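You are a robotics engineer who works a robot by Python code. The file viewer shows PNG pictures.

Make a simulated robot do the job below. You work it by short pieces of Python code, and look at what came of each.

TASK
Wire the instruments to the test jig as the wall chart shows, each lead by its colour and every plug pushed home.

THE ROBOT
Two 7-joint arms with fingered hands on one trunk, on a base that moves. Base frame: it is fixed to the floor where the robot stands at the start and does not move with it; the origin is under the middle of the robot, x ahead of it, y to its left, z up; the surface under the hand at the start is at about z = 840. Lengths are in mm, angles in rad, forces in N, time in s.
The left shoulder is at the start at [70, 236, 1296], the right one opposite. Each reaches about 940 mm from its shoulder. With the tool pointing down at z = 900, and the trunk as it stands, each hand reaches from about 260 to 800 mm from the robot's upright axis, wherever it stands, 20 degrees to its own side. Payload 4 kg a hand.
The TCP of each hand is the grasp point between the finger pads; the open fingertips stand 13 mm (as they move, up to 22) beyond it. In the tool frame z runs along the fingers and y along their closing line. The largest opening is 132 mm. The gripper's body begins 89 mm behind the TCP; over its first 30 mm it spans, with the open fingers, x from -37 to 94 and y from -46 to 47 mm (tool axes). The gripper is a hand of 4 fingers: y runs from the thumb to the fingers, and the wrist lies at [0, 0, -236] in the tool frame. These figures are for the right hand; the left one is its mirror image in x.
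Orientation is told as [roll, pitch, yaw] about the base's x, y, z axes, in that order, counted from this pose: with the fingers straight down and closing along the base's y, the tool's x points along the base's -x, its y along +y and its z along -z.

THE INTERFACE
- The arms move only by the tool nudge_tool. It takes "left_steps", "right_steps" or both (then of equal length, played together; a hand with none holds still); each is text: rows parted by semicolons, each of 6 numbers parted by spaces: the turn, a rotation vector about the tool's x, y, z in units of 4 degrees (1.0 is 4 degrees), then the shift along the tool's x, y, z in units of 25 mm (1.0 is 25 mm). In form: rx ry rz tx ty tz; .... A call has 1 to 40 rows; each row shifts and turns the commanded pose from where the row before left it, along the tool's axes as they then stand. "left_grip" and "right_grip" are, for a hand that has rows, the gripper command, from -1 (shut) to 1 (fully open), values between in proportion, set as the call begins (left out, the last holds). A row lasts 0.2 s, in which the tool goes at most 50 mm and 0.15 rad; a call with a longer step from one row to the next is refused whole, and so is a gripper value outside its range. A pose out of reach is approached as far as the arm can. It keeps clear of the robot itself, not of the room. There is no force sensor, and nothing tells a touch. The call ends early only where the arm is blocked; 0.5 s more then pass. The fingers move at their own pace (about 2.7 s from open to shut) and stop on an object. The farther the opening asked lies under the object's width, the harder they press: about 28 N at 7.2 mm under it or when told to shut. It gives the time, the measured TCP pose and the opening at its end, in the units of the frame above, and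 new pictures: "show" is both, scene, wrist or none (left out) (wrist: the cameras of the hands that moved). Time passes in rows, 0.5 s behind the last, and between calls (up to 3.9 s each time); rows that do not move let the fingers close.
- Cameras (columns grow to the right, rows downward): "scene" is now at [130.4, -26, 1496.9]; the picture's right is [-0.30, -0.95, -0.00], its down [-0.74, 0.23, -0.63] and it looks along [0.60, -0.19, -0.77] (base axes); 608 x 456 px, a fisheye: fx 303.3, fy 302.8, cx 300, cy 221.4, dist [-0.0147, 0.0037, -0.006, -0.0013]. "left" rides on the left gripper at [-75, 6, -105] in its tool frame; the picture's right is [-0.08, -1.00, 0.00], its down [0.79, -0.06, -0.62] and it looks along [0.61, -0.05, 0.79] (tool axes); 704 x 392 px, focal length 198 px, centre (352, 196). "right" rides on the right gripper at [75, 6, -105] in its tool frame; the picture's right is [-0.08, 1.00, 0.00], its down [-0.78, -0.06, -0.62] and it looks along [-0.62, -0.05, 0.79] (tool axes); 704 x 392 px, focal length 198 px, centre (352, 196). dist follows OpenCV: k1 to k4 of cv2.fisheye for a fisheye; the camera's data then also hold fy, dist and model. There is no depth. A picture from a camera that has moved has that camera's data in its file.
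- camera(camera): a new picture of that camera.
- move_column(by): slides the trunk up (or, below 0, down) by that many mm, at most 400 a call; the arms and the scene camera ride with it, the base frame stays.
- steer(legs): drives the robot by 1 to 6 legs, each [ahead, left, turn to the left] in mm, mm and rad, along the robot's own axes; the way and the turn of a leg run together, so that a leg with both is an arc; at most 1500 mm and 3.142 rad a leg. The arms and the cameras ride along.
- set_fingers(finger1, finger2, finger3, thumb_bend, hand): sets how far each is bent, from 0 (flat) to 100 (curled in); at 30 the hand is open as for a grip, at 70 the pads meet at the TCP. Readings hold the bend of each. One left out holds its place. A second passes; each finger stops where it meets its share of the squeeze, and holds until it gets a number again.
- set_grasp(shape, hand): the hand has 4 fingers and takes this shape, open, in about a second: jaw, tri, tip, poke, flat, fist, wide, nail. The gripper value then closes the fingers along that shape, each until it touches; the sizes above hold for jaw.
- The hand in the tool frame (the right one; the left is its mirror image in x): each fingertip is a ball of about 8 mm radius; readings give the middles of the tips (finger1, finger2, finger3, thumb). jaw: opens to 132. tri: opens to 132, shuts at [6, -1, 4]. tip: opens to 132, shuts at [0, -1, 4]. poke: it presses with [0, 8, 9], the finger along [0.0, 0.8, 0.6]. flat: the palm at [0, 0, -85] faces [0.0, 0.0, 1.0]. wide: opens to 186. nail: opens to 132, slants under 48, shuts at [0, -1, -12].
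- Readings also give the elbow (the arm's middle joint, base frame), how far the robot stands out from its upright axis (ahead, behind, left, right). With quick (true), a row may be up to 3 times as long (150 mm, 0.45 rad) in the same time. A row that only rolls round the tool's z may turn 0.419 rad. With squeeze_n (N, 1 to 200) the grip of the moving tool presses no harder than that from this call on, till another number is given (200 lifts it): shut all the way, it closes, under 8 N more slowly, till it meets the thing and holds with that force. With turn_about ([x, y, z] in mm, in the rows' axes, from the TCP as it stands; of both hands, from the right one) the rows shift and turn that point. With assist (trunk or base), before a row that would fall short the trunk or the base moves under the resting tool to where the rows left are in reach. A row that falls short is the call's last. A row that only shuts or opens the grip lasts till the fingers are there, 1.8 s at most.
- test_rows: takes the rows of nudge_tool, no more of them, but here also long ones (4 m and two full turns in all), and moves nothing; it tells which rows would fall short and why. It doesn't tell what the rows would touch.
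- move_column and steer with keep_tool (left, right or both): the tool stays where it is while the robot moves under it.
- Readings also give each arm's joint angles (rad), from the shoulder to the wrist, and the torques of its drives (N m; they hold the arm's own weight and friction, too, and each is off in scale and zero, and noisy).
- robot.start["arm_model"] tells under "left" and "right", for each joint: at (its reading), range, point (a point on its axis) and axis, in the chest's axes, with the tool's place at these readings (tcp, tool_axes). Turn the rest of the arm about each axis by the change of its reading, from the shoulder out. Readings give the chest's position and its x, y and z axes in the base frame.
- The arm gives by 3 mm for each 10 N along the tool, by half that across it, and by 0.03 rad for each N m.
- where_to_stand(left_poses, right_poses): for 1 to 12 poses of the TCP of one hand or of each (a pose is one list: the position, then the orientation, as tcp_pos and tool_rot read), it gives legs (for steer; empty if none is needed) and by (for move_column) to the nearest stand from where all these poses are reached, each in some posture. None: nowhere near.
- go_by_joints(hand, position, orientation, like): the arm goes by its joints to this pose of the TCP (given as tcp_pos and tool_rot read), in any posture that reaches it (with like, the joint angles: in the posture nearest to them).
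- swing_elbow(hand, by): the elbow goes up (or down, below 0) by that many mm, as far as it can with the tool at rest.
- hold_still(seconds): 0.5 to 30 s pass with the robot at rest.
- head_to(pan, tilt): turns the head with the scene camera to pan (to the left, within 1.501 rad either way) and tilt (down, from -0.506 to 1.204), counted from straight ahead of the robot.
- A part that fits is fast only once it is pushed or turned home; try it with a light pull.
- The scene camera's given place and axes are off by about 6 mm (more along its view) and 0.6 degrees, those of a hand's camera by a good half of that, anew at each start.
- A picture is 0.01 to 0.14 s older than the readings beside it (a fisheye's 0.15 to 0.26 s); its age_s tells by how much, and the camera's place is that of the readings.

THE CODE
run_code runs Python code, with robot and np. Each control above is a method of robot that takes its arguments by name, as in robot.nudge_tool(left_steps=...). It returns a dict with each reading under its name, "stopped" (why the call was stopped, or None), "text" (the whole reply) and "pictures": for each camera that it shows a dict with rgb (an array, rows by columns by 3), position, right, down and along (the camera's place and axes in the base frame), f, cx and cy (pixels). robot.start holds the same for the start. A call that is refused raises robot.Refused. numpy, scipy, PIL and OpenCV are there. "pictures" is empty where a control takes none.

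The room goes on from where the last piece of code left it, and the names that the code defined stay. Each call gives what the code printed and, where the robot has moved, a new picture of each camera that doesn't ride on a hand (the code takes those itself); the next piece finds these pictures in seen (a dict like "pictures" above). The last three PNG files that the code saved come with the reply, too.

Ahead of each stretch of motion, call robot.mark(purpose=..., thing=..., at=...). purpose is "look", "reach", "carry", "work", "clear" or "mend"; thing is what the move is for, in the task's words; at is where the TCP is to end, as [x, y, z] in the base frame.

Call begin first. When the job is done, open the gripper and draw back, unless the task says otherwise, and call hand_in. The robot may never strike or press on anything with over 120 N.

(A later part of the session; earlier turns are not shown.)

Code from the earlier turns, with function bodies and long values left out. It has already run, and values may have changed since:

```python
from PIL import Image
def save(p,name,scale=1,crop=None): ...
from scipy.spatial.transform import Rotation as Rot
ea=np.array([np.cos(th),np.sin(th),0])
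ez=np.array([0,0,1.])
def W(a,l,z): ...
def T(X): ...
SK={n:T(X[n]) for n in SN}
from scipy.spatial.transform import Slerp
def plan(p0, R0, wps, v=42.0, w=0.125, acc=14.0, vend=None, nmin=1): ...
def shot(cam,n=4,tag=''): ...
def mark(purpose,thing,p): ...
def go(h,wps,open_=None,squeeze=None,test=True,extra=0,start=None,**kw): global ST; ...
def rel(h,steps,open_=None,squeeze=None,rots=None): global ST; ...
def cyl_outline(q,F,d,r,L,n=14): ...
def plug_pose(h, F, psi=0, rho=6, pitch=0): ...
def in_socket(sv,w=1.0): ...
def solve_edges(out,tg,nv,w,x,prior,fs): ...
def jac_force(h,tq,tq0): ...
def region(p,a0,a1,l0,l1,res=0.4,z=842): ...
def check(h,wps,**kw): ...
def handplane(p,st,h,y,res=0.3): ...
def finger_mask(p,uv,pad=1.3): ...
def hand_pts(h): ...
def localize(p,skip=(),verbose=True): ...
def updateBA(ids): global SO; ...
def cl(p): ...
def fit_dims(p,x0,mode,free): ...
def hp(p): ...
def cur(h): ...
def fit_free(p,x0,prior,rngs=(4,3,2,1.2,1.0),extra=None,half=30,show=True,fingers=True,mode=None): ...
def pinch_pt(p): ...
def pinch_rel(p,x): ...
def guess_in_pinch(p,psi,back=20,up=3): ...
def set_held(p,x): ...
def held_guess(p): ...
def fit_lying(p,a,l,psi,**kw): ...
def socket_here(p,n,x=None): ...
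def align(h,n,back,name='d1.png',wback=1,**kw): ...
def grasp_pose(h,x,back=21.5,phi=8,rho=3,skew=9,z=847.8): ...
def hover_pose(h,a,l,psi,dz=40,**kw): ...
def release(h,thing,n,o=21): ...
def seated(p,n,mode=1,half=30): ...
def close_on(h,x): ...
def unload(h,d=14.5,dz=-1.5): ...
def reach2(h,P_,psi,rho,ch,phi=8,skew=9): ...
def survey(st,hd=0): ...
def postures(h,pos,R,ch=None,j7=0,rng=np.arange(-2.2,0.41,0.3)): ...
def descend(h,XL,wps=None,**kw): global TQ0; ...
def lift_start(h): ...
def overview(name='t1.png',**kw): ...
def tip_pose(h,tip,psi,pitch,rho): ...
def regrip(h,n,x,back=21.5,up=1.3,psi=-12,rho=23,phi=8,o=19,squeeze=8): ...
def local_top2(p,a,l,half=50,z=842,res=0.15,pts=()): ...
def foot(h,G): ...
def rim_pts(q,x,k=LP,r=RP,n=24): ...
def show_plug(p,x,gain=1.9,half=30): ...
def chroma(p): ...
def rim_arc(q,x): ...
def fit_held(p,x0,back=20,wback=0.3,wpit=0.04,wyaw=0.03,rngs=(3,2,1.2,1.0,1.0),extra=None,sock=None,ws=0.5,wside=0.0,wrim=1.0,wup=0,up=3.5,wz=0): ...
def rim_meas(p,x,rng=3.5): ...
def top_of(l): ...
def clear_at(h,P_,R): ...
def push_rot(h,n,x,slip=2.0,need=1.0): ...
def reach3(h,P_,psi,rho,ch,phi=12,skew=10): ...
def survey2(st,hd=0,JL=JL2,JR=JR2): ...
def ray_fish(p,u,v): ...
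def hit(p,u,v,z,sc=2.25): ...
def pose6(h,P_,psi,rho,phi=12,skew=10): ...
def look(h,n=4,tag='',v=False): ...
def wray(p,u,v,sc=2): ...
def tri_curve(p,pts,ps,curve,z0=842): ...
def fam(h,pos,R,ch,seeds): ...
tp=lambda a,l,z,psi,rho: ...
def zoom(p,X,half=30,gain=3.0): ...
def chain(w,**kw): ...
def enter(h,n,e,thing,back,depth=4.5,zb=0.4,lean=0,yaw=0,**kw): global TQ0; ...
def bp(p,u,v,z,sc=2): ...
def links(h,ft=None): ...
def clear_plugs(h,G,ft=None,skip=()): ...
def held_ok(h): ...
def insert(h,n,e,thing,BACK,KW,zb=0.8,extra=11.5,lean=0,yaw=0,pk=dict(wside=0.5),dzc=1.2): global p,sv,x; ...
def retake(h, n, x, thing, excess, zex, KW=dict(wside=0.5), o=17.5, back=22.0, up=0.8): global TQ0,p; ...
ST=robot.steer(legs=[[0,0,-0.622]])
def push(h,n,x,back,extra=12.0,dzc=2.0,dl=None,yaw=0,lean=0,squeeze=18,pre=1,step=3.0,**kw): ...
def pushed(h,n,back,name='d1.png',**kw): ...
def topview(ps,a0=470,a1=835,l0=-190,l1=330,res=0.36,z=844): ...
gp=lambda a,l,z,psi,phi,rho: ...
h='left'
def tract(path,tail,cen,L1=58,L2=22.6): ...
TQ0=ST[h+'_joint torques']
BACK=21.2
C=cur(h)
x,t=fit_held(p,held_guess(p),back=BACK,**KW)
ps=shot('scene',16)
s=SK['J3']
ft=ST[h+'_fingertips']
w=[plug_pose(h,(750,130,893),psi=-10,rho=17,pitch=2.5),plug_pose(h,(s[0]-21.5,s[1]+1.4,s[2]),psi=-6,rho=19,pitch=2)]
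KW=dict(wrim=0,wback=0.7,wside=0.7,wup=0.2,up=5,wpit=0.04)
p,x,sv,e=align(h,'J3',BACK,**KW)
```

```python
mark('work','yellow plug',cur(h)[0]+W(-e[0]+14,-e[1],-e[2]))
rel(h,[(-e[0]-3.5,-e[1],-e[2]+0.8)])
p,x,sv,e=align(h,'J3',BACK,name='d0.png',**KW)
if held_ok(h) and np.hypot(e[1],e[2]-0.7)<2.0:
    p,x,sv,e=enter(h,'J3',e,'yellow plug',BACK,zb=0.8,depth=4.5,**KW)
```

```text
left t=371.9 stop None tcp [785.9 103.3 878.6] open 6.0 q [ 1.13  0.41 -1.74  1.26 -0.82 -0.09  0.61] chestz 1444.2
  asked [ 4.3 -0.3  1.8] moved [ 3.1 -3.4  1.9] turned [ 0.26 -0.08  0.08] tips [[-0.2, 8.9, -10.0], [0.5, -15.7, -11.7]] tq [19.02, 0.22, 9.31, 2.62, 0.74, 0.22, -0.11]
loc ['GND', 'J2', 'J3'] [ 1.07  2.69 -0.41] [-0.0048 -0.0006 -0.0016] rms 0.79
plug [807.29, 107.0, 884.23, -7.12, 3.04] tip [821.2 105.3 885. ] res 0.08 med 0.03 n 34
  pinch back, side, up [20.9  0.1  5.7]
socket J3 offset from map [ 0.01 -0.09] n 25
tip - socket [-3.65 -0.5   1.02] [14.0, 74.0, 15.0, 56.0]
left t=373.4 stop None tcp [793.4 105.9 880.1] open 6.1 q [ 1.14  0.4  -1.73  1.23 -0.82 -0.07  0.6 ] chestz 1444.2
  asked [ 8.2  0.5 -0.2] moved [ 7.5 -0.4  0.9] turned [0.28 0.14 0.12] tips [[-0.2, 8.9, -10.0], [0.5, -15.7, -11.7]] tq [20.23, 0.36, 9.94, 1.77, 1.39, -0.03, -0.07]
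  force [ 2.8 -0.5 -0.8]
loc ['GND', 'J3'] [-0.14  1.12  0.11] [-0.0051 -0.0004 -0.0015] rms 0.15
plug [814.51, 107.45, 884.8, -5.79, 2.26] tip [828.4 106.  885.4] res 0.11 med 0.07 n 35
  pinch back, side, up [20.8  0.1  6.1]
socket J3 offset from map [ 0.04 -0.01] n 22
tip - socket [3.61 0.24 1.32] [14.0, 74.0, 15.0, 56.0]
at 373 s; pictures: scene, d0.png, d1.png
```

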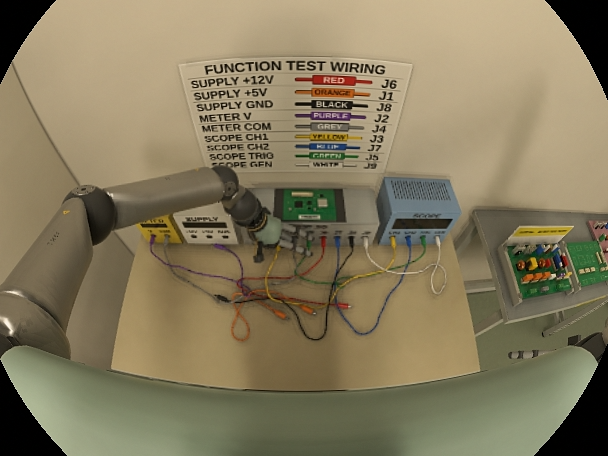

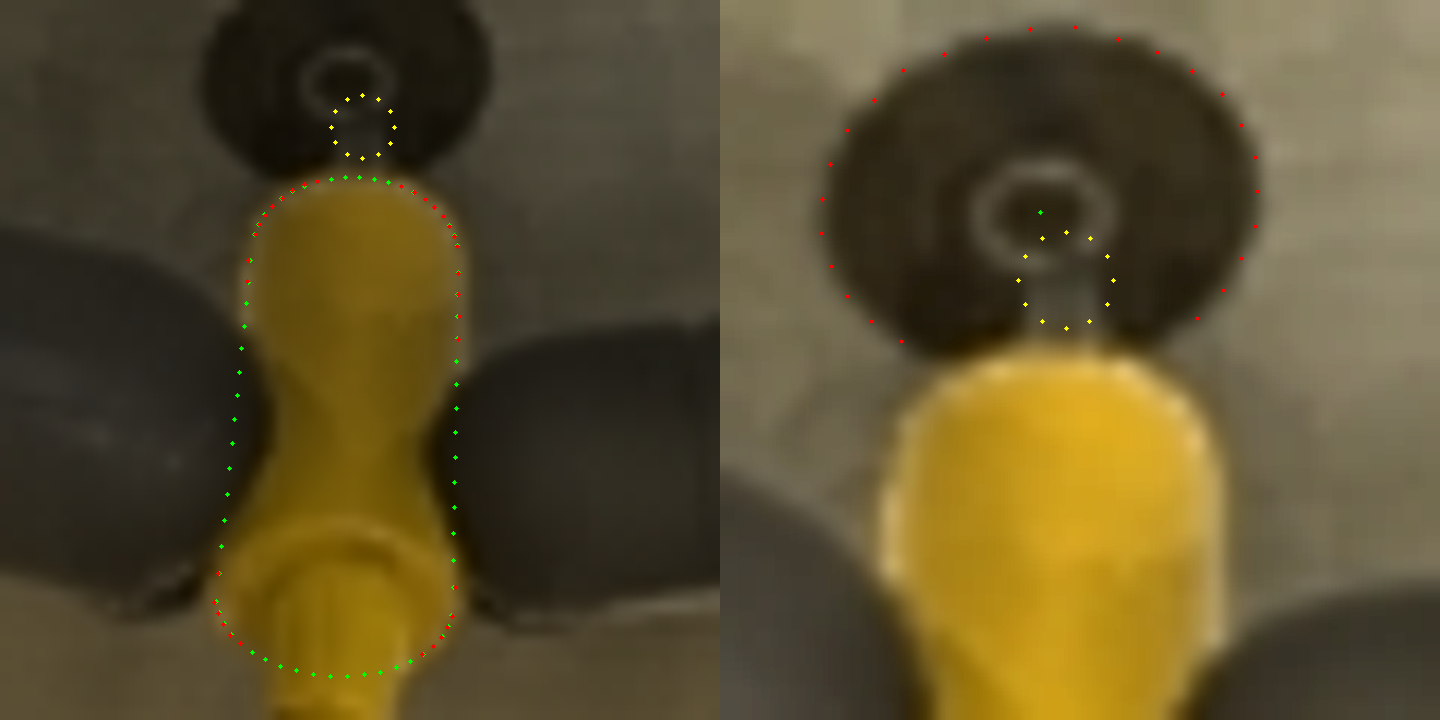

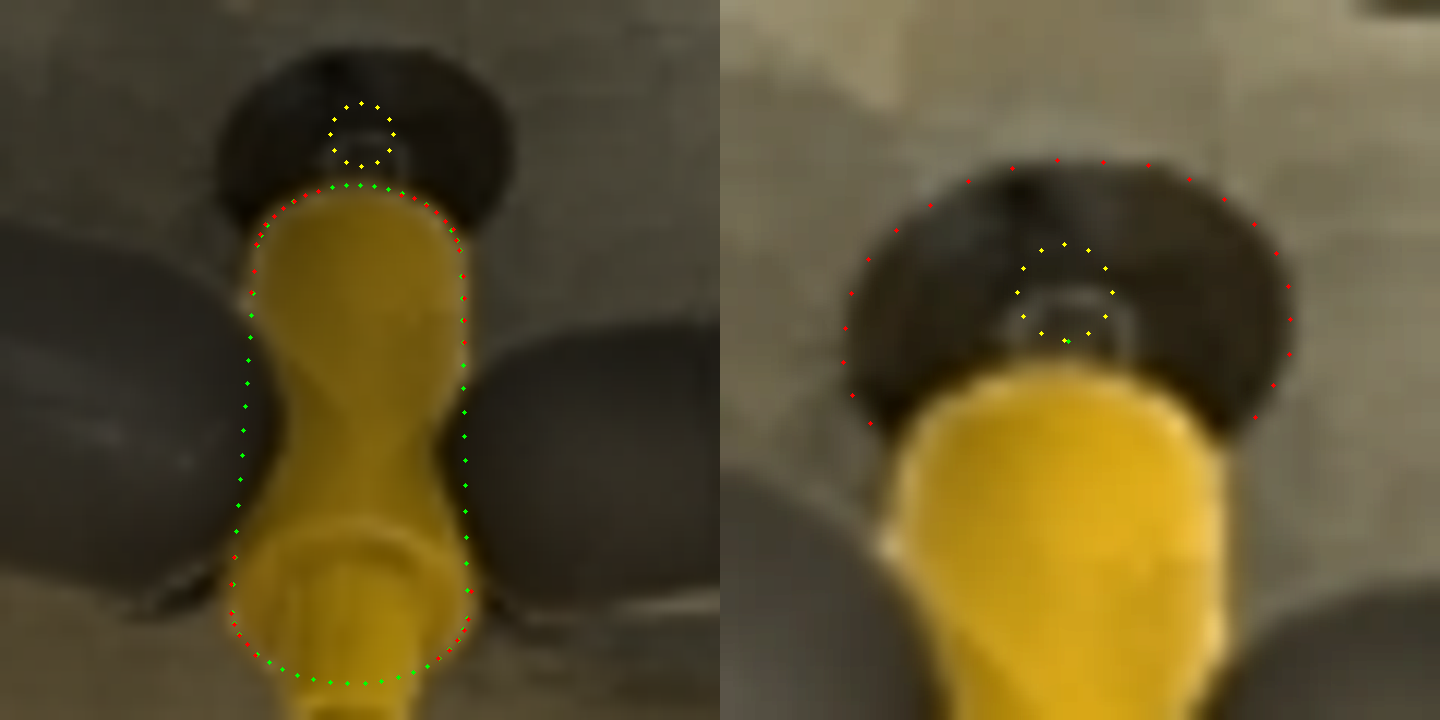

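```python
rel(h,[(0,0,0),(1,-1.2,0.4),(2.3,-1.1,0.3),(2.5,0,0),(2.5,0,0)],squeeze=12)
print('  force',jac_force(h,ST[h+'_joint torques'],TQ0)[0],held_ok(h))
p,x=pushed(h,'J3',BACK,wside=0.5)
```

```text
left t=374.7 stop None tcp [798.4 102.3 879.2] open 5.3 q [ 1.14  0.38 -1.73  1.19 -0.83 -0.05  0.59] chestz 1444.0
  asked [ 8.3 -2.3  0.7] moved [ 5.2 -4.1  0.1] turned [0.39 0.16 0.02] tips [[-0.2, 8.1, -10.8], [0.2, -14.2, -11.7]] tq [24.24, 0.96, 12.07, 0.35, 3.01, -0.92, -0.19]
  force [ 8.6 -1.   0.6] False
loc ['GND', 'J3'] [-0.33  2.45 -1.05] [-0.005   0.0004  0.0008] rms 0.18
socket J3 offset from map [-0.02  0.01] n 19
plug [820.11, 106.01, 883.6, -2.12, 5.8] tip [834.  105.5 885. ] res 0.14 med 0.05 n 32
  pinch back, side, up [20.9  0.4  8.4]
GAP 4.7 [26.0, 74.0, 23.0, 56.0]
at 375 s; pictures: scene, d1.png
```

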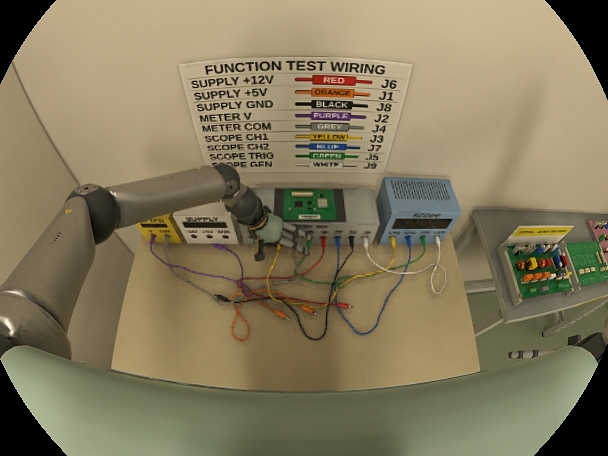

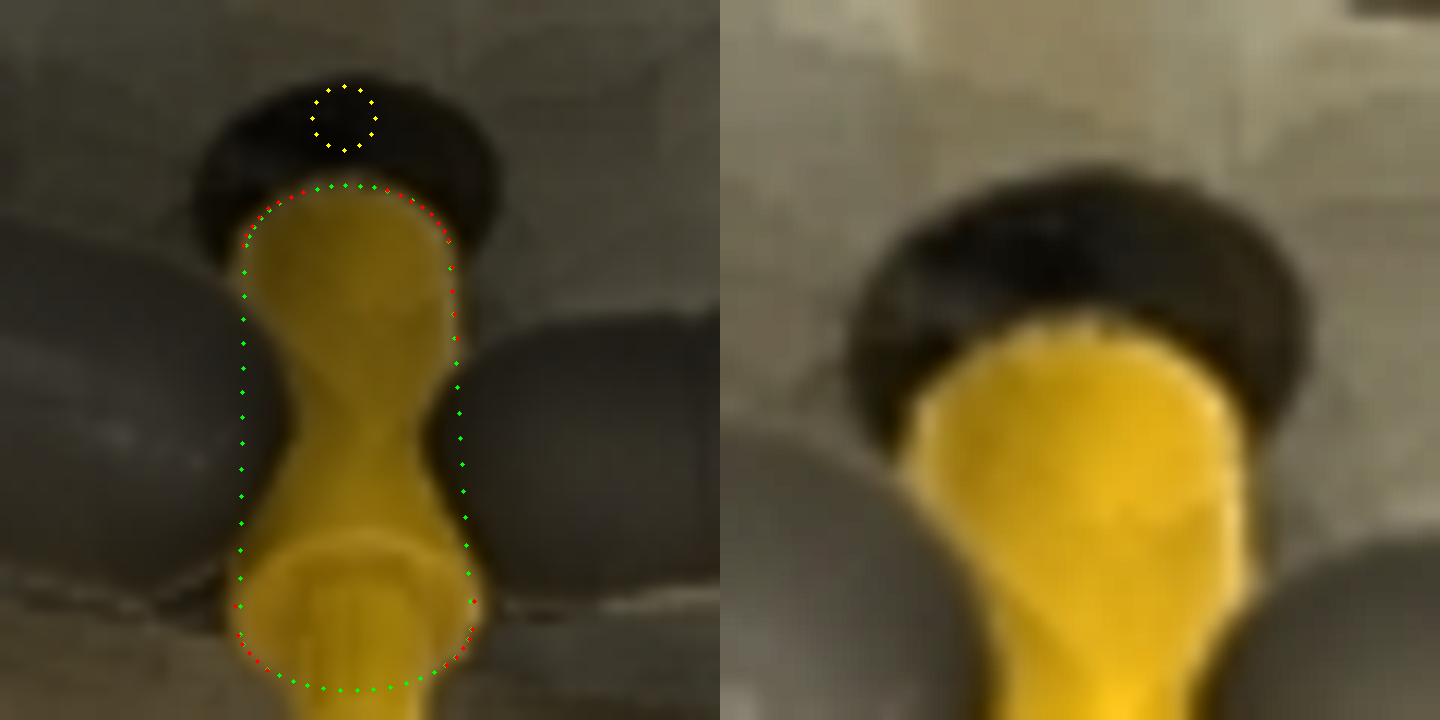

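```python
C=cur(h);c,_=pinch_pt(p)
fo=[[-23,100,-10],[0.1,16.5,-10.5],[23,100,-10],[-0.2,-19,-12]]
for roll in (0,3,5):
    Rr=Rot.from_rotvec(-ea*np.radians(roll)).as_matrix()
    for dz in (-6,-7.5):
        Q=(c+Rr@(C[0]-c)+W(-1,0,dz),Rr@C[1]);Q2=(Q[0]+W(6,0,1),Q[1])
        print(roll,dz,clear_plugs(h,Q,fo),clear_plugs(h,Q2,ft),[(round(a,1),b) for a,b in clear_at(h,*Q2)[:2]])
```

```text
0 -6 [('J4', np.float64(3.9), 1), ('J5', np.float64(21.2), 6)] [('J4', np.float64(4.3), 1), ('J5', np.float64(10.2), 6)] [(np.float64(3.2), 5), (np.float64(3.7), 14)]
0 -7.5 [('J4', np.float64(2.6), 1), ('J5', np.float64(19.8), 6)] [('J4', np.float64(3.2), 1), ('J5', np.float64(8.8), 6)] [(np.float64(2.6), 10), (np.float64(3.2), 5)]
3 -6 [('J4', np.float64(6.0), 1)] [('J4', np.float64(5.9), 1), ('J5', np.float64(14.6), 6)] [(np.float64(1.7), 10), (np.float64(3.2), 5)]
3 -7.5 [('J4', np.float64(4.7), 1), ('J5', np.float64(24.0), 6)] [('J4', np.float64(4.9), 1), ('J5', np.float64(13.1), 6)] [(np.float64(0.2), 10), (np.float64(3.2), 5)]
5 -6 [('J4', np.float64(7.4), 1)] [('J4', np.float64(7.1), 1), ('J5', np.float64(17.6), 6)] [(np.float64(-0.1), 10), (np.float64(3.2), 5)]
5 -7.5 [('J4', np.float64(6.1), 1)] [('J4', np.float64(6.0), 1), ('J5', np.float64(16.1), 6)] [(np.float64(-1.6), 10), (np.float64(3.2), 5)]
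at 375 s; pictures: none, as the robot has not moved
```

```python
p,x=retake(h,'J3',x,'yellow plug',excess=4.0,zex=0.0,up=1.8)
print(pinch_rel(p,x),clear_plugs(h,cur(h),ST[h+'_fingertips']),clear_at(h,*cur(h))[:3])
```

```text
left t=376.4 stop None tcp [797.4 102.9 874.6] open 19.3 q [ 1.13  0.38 -1.73  1.19 -0.81 -0.06  0.59] chestz 1444.0
  asked [-5.1 -0.  -6.6] moved [-2.  -1.1 -6.1] turned [ 0.2  -0.15  0.07] tips [[1.0, 17.3, -11.1], [0.4, -19.1, -11.4]] tq [19.02, 0.28, 9.03, 2.54, 0.8, 0.19, -0.1]
loc ['GND', 'J2', 'J3'] [0.35 1.21 0.37] [-0.0048 -0.0007 -0.0018] rms 0.55
socket J3 offset from map [ 0.11 -0.02] n 21
plug [817.9, 106.4, 884.11, -0.95, 4.34] tip [831.9 106.2 885.2] res 0.10 med 0.06 n 54
  pinch back, side, up [21.3  0.6  2.1]
left t=377.9 stop None tcp [797.6 102.4 874.7] open 8.4 q [ 1.13  0.38 -1.73  1.19 -0.81 -0.06  0.59] chestz 1444.0
  asked [0. 0. 0.] moved [-0.2 -1.1 -0.5] turned [0.26 0.05 0.16] tips [[0.1, 10.9, -11.8], [-0.2, -14.2, -12.8]] tq [19.05, 0.05, 9.24, 2.95, 1.04, 0.36, -0.09]
loc ['GND', 'J1', 'J2', 'J3'] [0.18 1.76 0.4 ] [-0.0067 -0.0007 -0.0044] rms 1.00
socket J3 offset from map [ 0.16 -0.01] n 21
plug [819.62, 105.97, 883.64, 1.15, 7.88] tip [833.5 106.3 885.6] res 0.15 med 0.06 n 37
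  pinch back, side, up [22.6 -0.2  5.6]
  lean 0.0 yaw -0.0 clear [(np.float64(3.2), 5), (np.float64(3.7), 14), (np.float64(3.7), 10)]
left t=379.9 stop None tcp [804.7 102.4 876.6] open 7.0 q [ 1.14  0.35 -1.73  1.14 -0.83 -0.04  0.57] chestz 1443.3
  asked [17.2  0.3  3.9] moved [ 7.2 -0.8  2.9] turned [0.53 0.02 0.06] tips [[-0.2, 11.5, -11.1], [-0.4, -12.6, -13.7]] tq [30.01, 1.85, 15.02, -2.34, 5.31, -2.05, -0.18]
  force [18.2 -1.4  1.2] torque [ 0.27  1.11 -0.41]
loc ['GND', 'J1'] [ 0.68  2.46 -0.65] [-0.0068 -0.0003 -0.0032] rms 0.21
socket J3 offset from map [ 0.24 -0.04] n 8
plug [826.24, 105.96, 884.26, 2.31, 6.37] tip [840.1 106.5 885.8] res 0.13 med 0.07 n 35
  pinch back, side, up [21.5  0.2  7.2]
GAP -1.4 [26.0, 73.0, 17.0, 90.0]
[21.50438464  0.24783419  7.22284215] [('J4', np.float64(6.1), 1), ('J5', np.float64(9.0), 6)] [(np.float64(2.672262328539091), 5), (np.float64(3.4799978319221054), 14), (np.float64(4.0552547830246795), 2)]
at 380 s; pictures: scene, d0.png, d1.png
```

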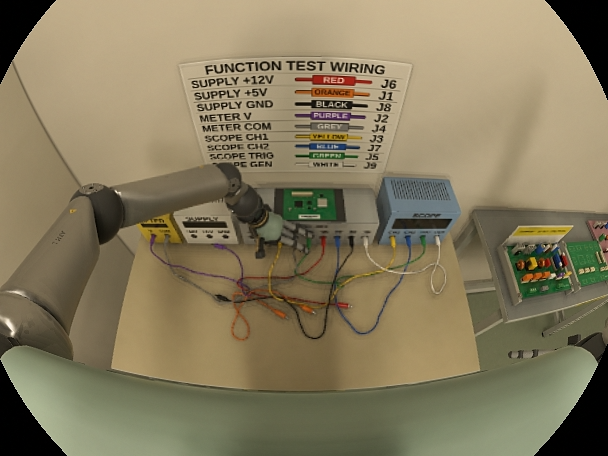

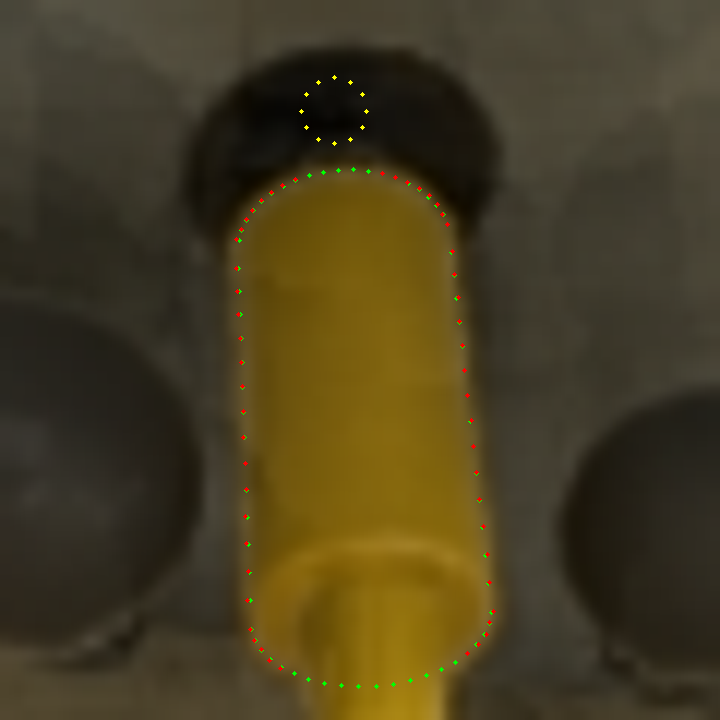

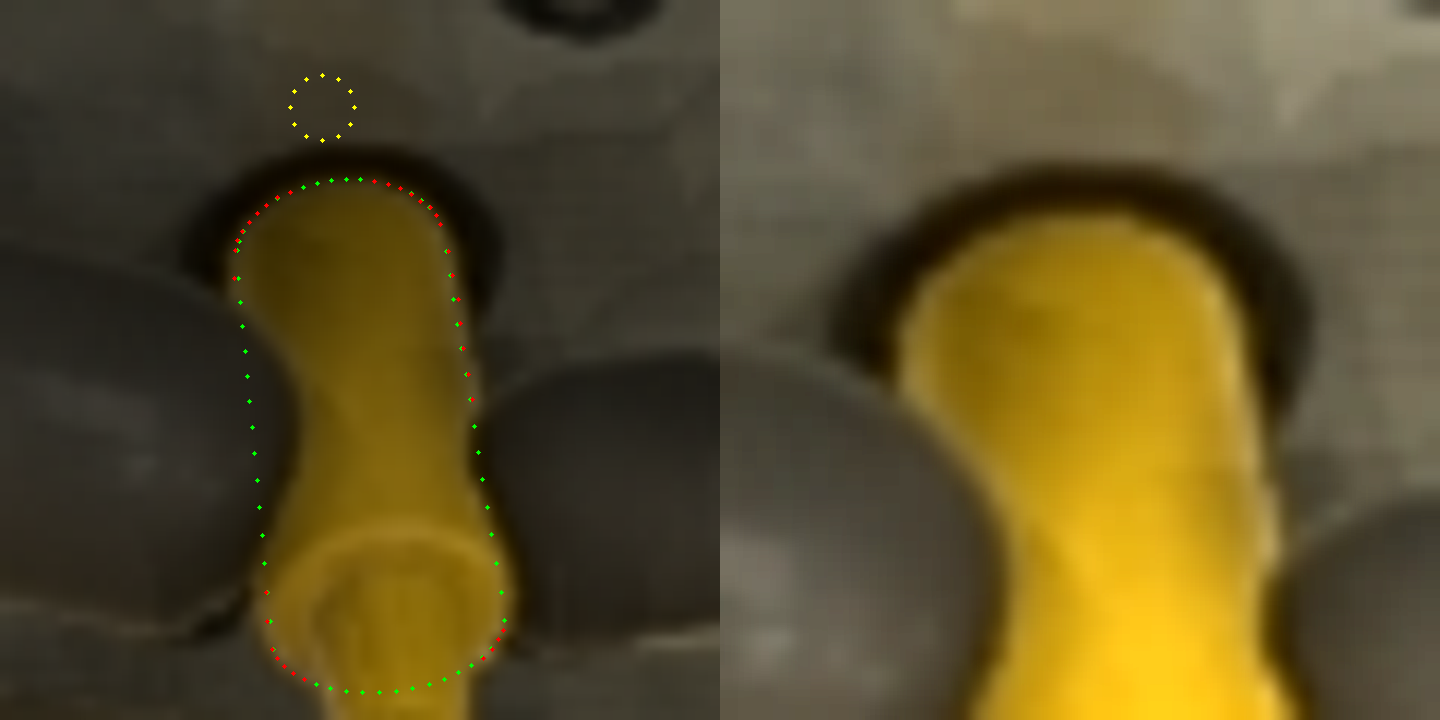

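```python
mark('work','yellow plug',cur(h)[0]+W(-2,0,0))
unload(h,d=13,dz=-1.2)
p,x=pushed(h,'J3',23,wside=0.5)
save(p,'w.png',2)
ps=shot('scene',32);Image.fromarray(topview(ps,a0=490,a1=835,l0=-130,l1=400,res=0.36)).save('t1.png')
```

```text
left t=380.7 stop None tcp [802.7 102.5 876.5] open 6.9 q [ 1.13  0.37 -1.72  1.18 -0.82 -0.06  0.58] chestz 1443.7
  asked [-13.    0.   -1.2] moved [-1.1 -1.8  0. ] turned [ 0.26 -0.12  0.42] tips [[-0.2, 11.5, -11.1], [-0.4, -12.6, -13.7]] tq [19.25, -0.45, 9.54, 3.74, 0.41, 1.02, -0.19]
  force [-2.7  0.5  3.4]
loc ['GND', 'J1'] [ 0.41  2.56 -0.58] [-0.0058 -0.0002 -0.0023] rms 0.03
socket J3 offset from map [ 0.66 -0.02] n 13
plug [826.2, 106.29, 884.26, 1.87, 5.08] tip [840.1 106.7 885.5] res 0.16 med 0.06 n 34
  pinch back, side, up [22.5  0.3  6.4]
GAP -1.4 [26.0, 73.0, 17.0, 90.0]
at 381 s; pictures: scene, d1.png, w.png, t1.png
```

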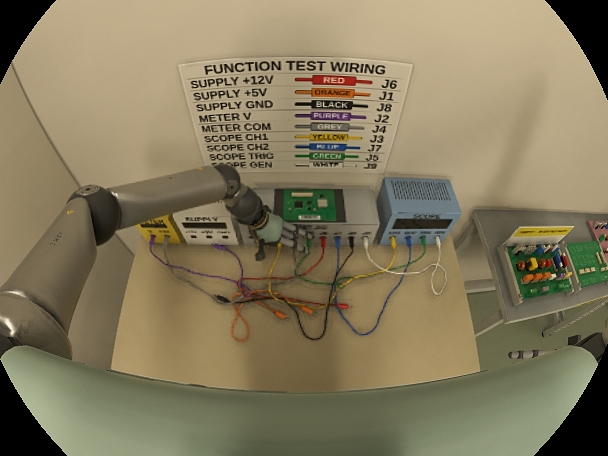

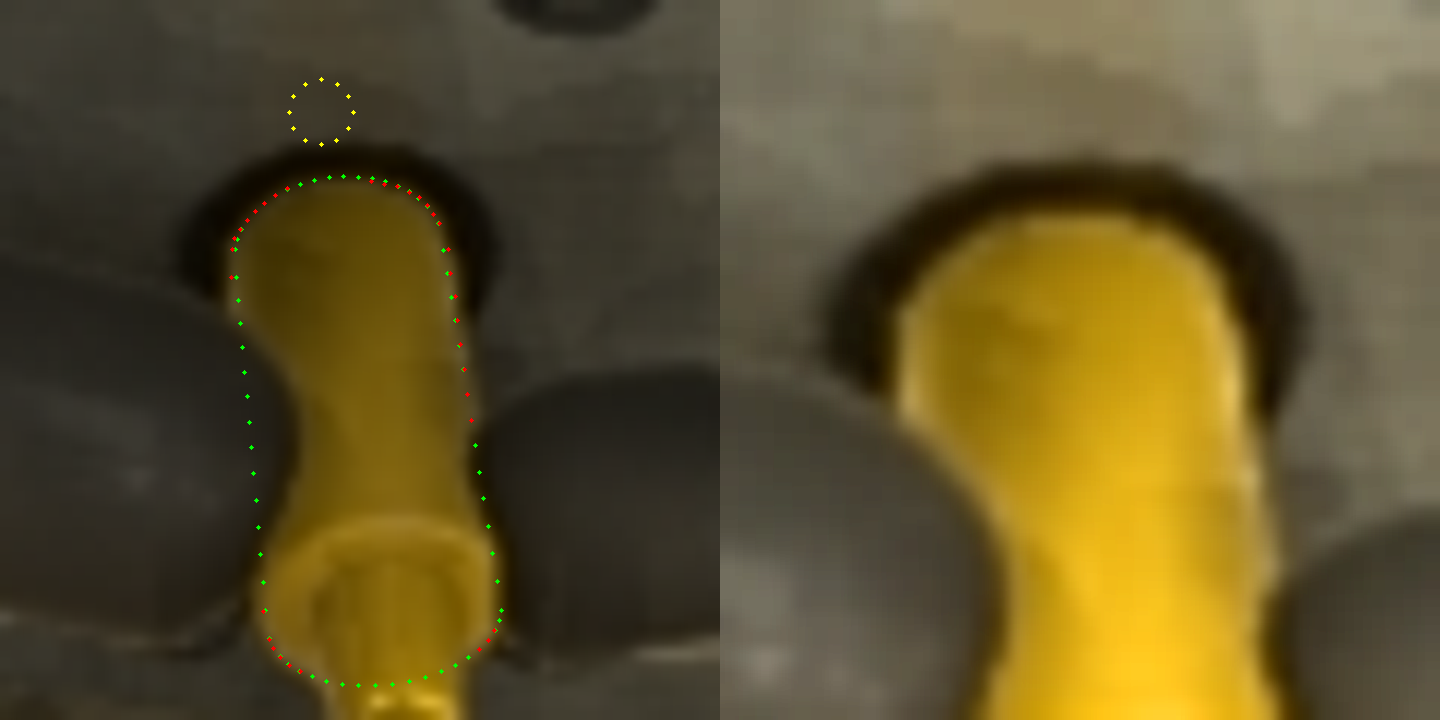

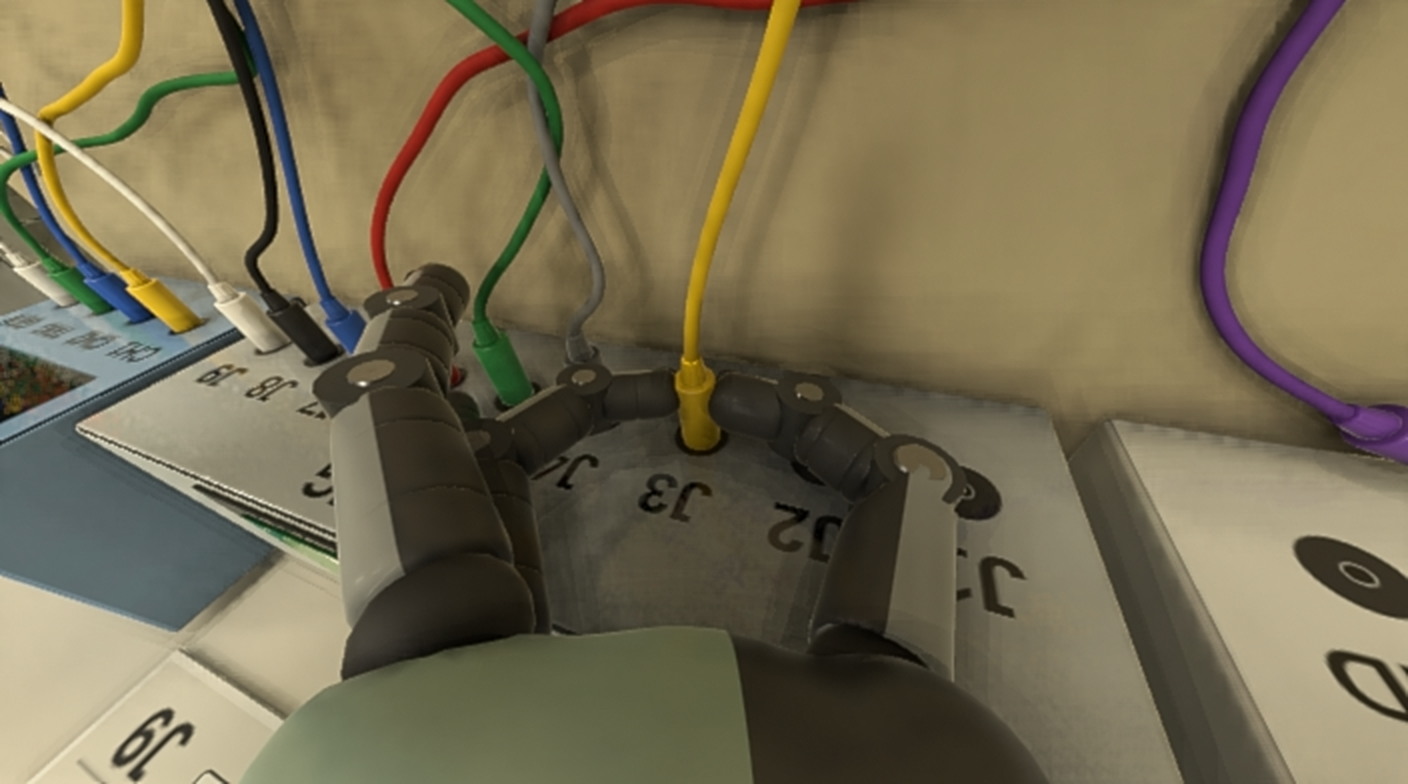

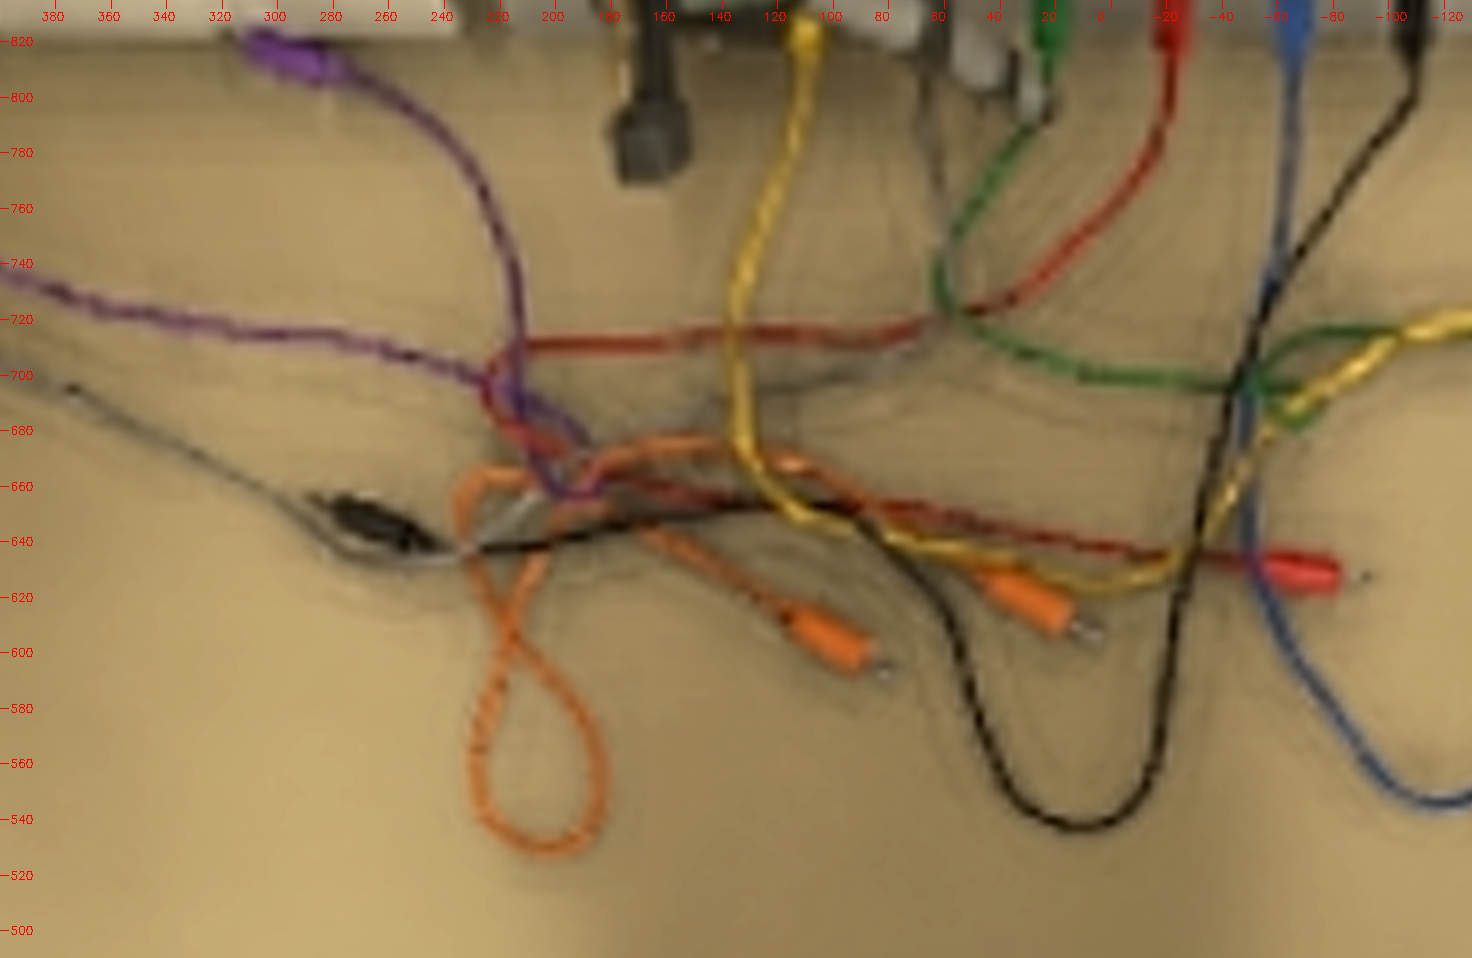

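```python
release(h,'yellow plug','J3')
P_,R=cur(h)
Hh=gp(745,215,878,-5,6,4)
sl=Slerp([0,1],Rot.from_matrix([R,Hh[1]]))
w=[(P_+W(-14,3,24),R),(W(762,165,895),sl(0.45).as_matrix()),Hh];check(h,w)
print([clear_plugs(h,Q) for Q in plan(P_,R,w,v=30)])
mark('reach','purple lead',Hh[0]-30*ez)
go(h,w,v=30)
p=look(h,v=True);save(p,'w.png',2)
G=gp(745,215,847.6,-5,6,4)
Image.fromarray(local_top2(p,740,210,105,843,0.22,pts=foot(h,G))).save('l.png')
```

```text
left t=382.4 stop None tcp [800.6 102.9 876.8] open 21.9 q [ 1.13  0.37 -1.72  1.18 -0.82 -0.06  0.58] chestz 1444.6
  asked [0. 0. 0.] moved [-3.2 -1.4  0.8] turned [ 0.32  0.15 -0.02] tips [[-0.4, 19.0, -11.3], [0.1, -21.2, -12.9]] tq [18.97, 0.38, 9.08, 2.51, 0.79, 0.16, -0.09]
  clearance panel 9.2 (0, 14) of 7 bench 27.6
[[('J4', np.float64(15.8), 0), ('J3', np.float64(6.0), 2)], [('J3', np.float64(21.6), 2)], [], [], [], [('J3', np.float64(20.8), 6)], [('J3', np.float64(22.0), 6)]]
left t=385.0 stop None tcp [746.4 214.1 865.5] open 21.9 q [ 1.15  0.55 -1.79  1.45 -0.95 -0.32  0.74] chestz 1444.9
  rows 7 err [ 1.1 -0.7 -0.1] [-0.0022 -0.0019  0.0026] tips [[-0.4, 19.0, -11.3], [0.1, -21.2, -12.9]]
loc ['P12', 'GND', 'J1', 'J2'] [-0.12  1.43  0.09] [-0.003  -0.0005 -0.0023] rms 1.75
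0 [712.2 114.1 851.6] under 3.1
1 [741.8 195.6 847.9] under -0.6
2 [757.6 110.8 857.8] under 9.3
3 [745.6 235.6 846.7] under -1.8
6 [711.7 125.9 864.2] under 14.2
13 [747.3 257.6 847.2] under -2.8
15 [739.4 174.1 854.4] under 5.9
at 385 s; pictures: scene, w.png, l.png
```

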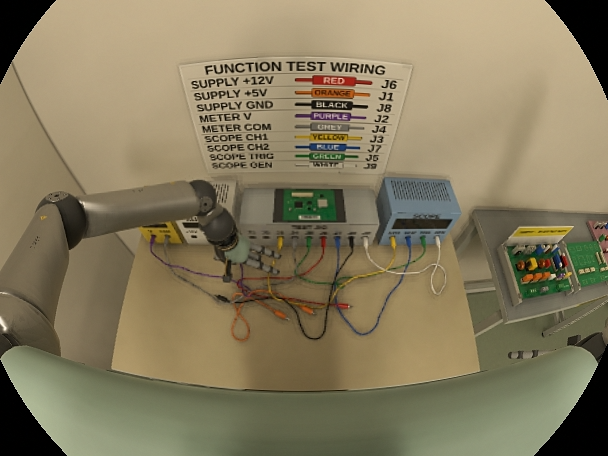

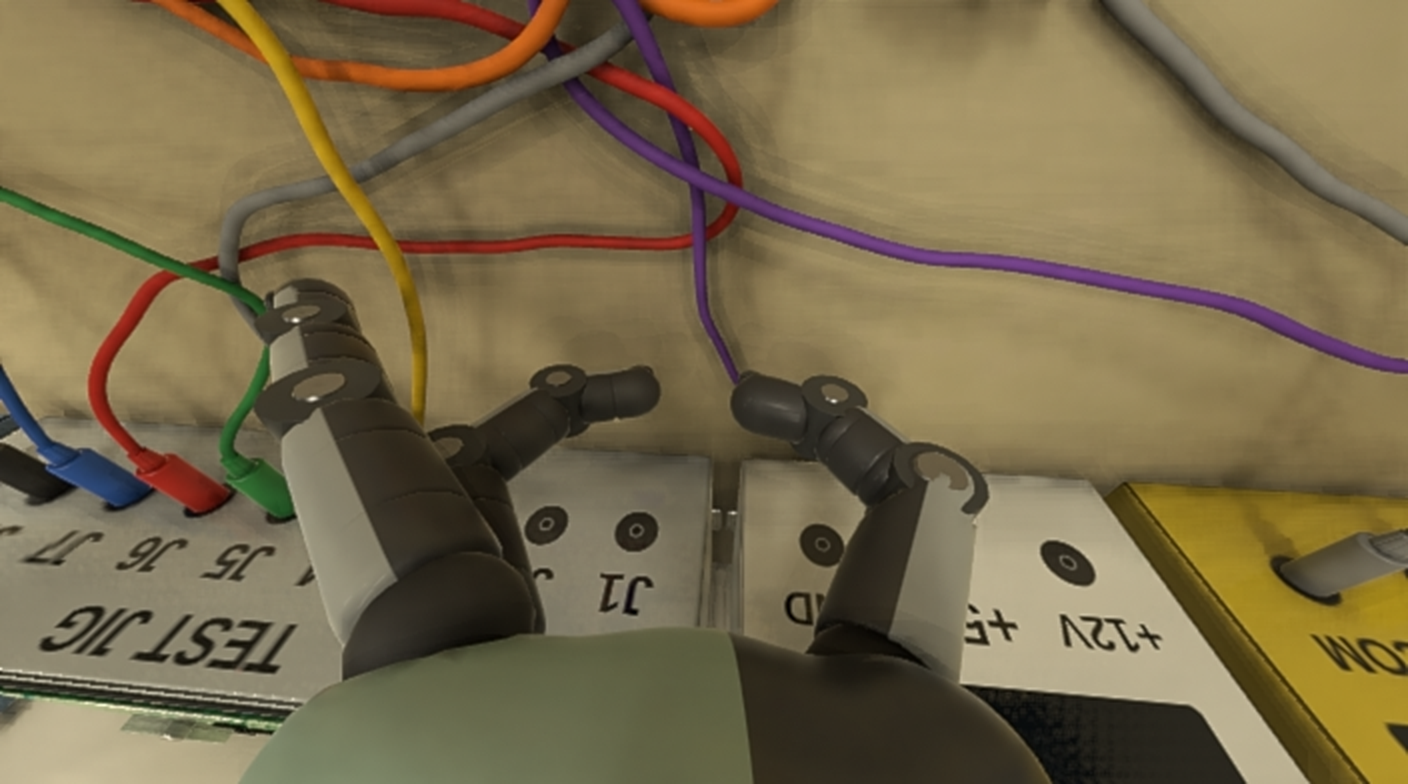

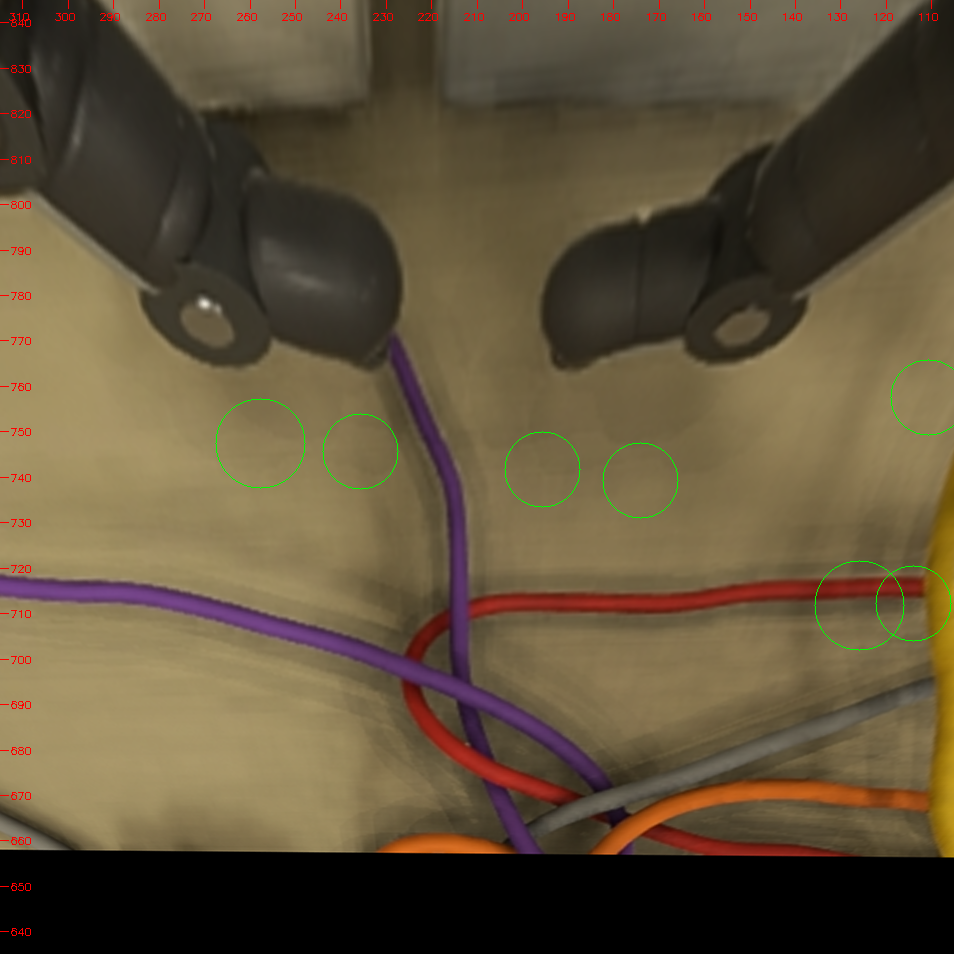

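```python
G=gp(746,217,847.6,-12,6,4)
print(clear_plugs(h,G))
TQ0=ST[h+'_joint torques']
w=[(G[0]+10*ez,G[1]),G]
go(h,w,v=16,acc=8)
print('force',jac_force(h,ST[h+'_joint torques'],TQ0))
p=look(h,v=True);c=T(pinch_pt(p)[0]);print(c)
if c[2]<852:
    rel(h,[(0,0,0)]*4,open_=0,squeeze=6);print(ST[h+'_bend'],ST[h+'_opening'])
    p=look(h,v=True)
save(p,'w.png',2)
```

```text
[]
left t=386.4 stop None tcp [746.7 217.2 837.9] open 22.3 q [ 1.12  0.52 -1.83  1.36 -0.88 -0.28  0.56] chestz 1446.1
  rows 4 err [0.6 0.7 1.1] [ 0.0028 -0.0011 -0.0001] tips [[-0.4, 19.0, -11.3], [-0.1, -19.1, -14.7]]
force (array([-0.2, -1.1, -5. ]), array([ 0.19, -0.2 , -0.29, -0.1 , -0.11,  0.08,  0.02]), array([ 0.7, -1.5, -5.2]), array([ 0.28,  0.39, -0.1 ]))
loc ['P12', 'P5', 'J1', 'J2'] [0.47 1.26 0.16] [-0.0016 -0.0007  0.0012] rms 0.98
[746.84871537 218.16414516 850.52187112]
left t=388.5 stop None tcp [747.5 216.6 838.4] open 0.0 q [ 1.12  0.52 -1.83  1.36 -0.88 -0.28  0.56] chestz 1446.0
  asked [0. 0. 0.] moved [ 0.9 -2.6 -0.5] turned [-0.13  0.07 -0.15] tips [[-0.6, 3.4, -11.1], [-0.5, -12.1, -13.5]] tq [13.87, 1.74, 7.1, 2.61, 0.09, 0.18, -0.2]
[8.0, 76.0, 5.0, 90.0] 0.0
loc ['P12', 'P5', 'J1', 'J2'] [-0.47  0.3   0.72] [-0.0037 -0.001   0.0034] rms 1.10
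at 389 s; pictures: scene, w.png
```

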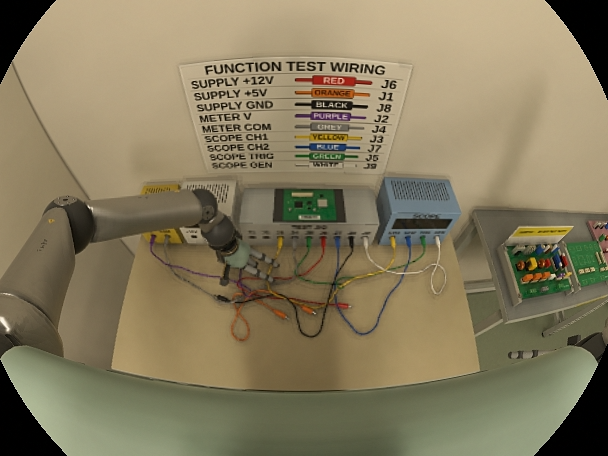

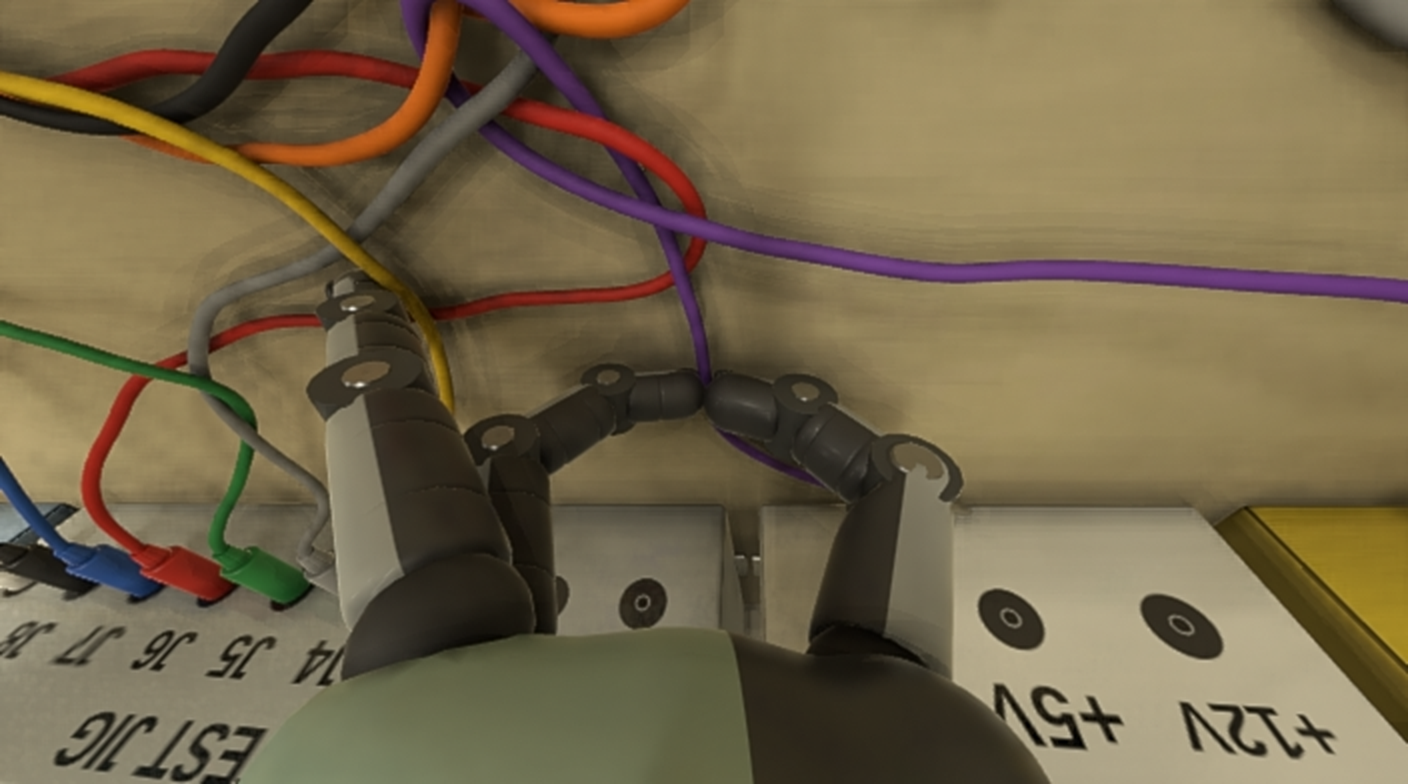

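```python
mark('carry','purple lead',gp(680,222,849,-12,6,4)[0])
rel(h,[(-2,0,1.5),(-6,0,0.7),(-9,0,0),(-9,0,0),(-9,0.5,0),(-9,1,0),(-7,1,0),(-4,0.5,0)])
print('force',jac_force(h,ST[h+'_joint torques'],TQ0),ST[h+'_bend'])
p=look(h,v=True);save(p,'w.png',2);print(T(pinch_pt(p)[0]))
ps=shot('scene',16);Image.fromarray(topview(ps,a0=490,a1=835,l0=-130,l1=400,res=0.36)).save('t1.png')
```

```text
left t=390.8 stop None tcp [699.1 217.  841.7] open 0.0 q [ 1.1   0.62 -1.85  1.57 -0.85 -0.39  0.66] chestz 1444.1
  asked [-55.    3.    2.2] moved [-50.4  -1.3   4.2] turned [-0.61 -0.1   1.44] tips [[0.4, 3.6, -9.5], [-0.5, -12.1, -13.5]] tq [6.07, 4.24, 0.23, 4.67, -3.71, 1.02, -0.98]
force (array([-14.4,   5.5,  -4.5]), array([-0.24,  0.22,  0.19,  0.31,  0.26, -0.55, -0.85]), array([-16.1,   7.3,  -5.5]), array([-0.83, -1.44, -0.59])) [15.0, 76.0, 23.0, 90.0]
loc ['P12', 'P5', 'J2'] [ 0.85  1.9  -0.2 ] [-0.0021 -0.0001  0.0038] rms 0.49
[698.74408877 220.65160585 853.09734007]
at 391 s; pictures: scene, w.png, t1.png
```

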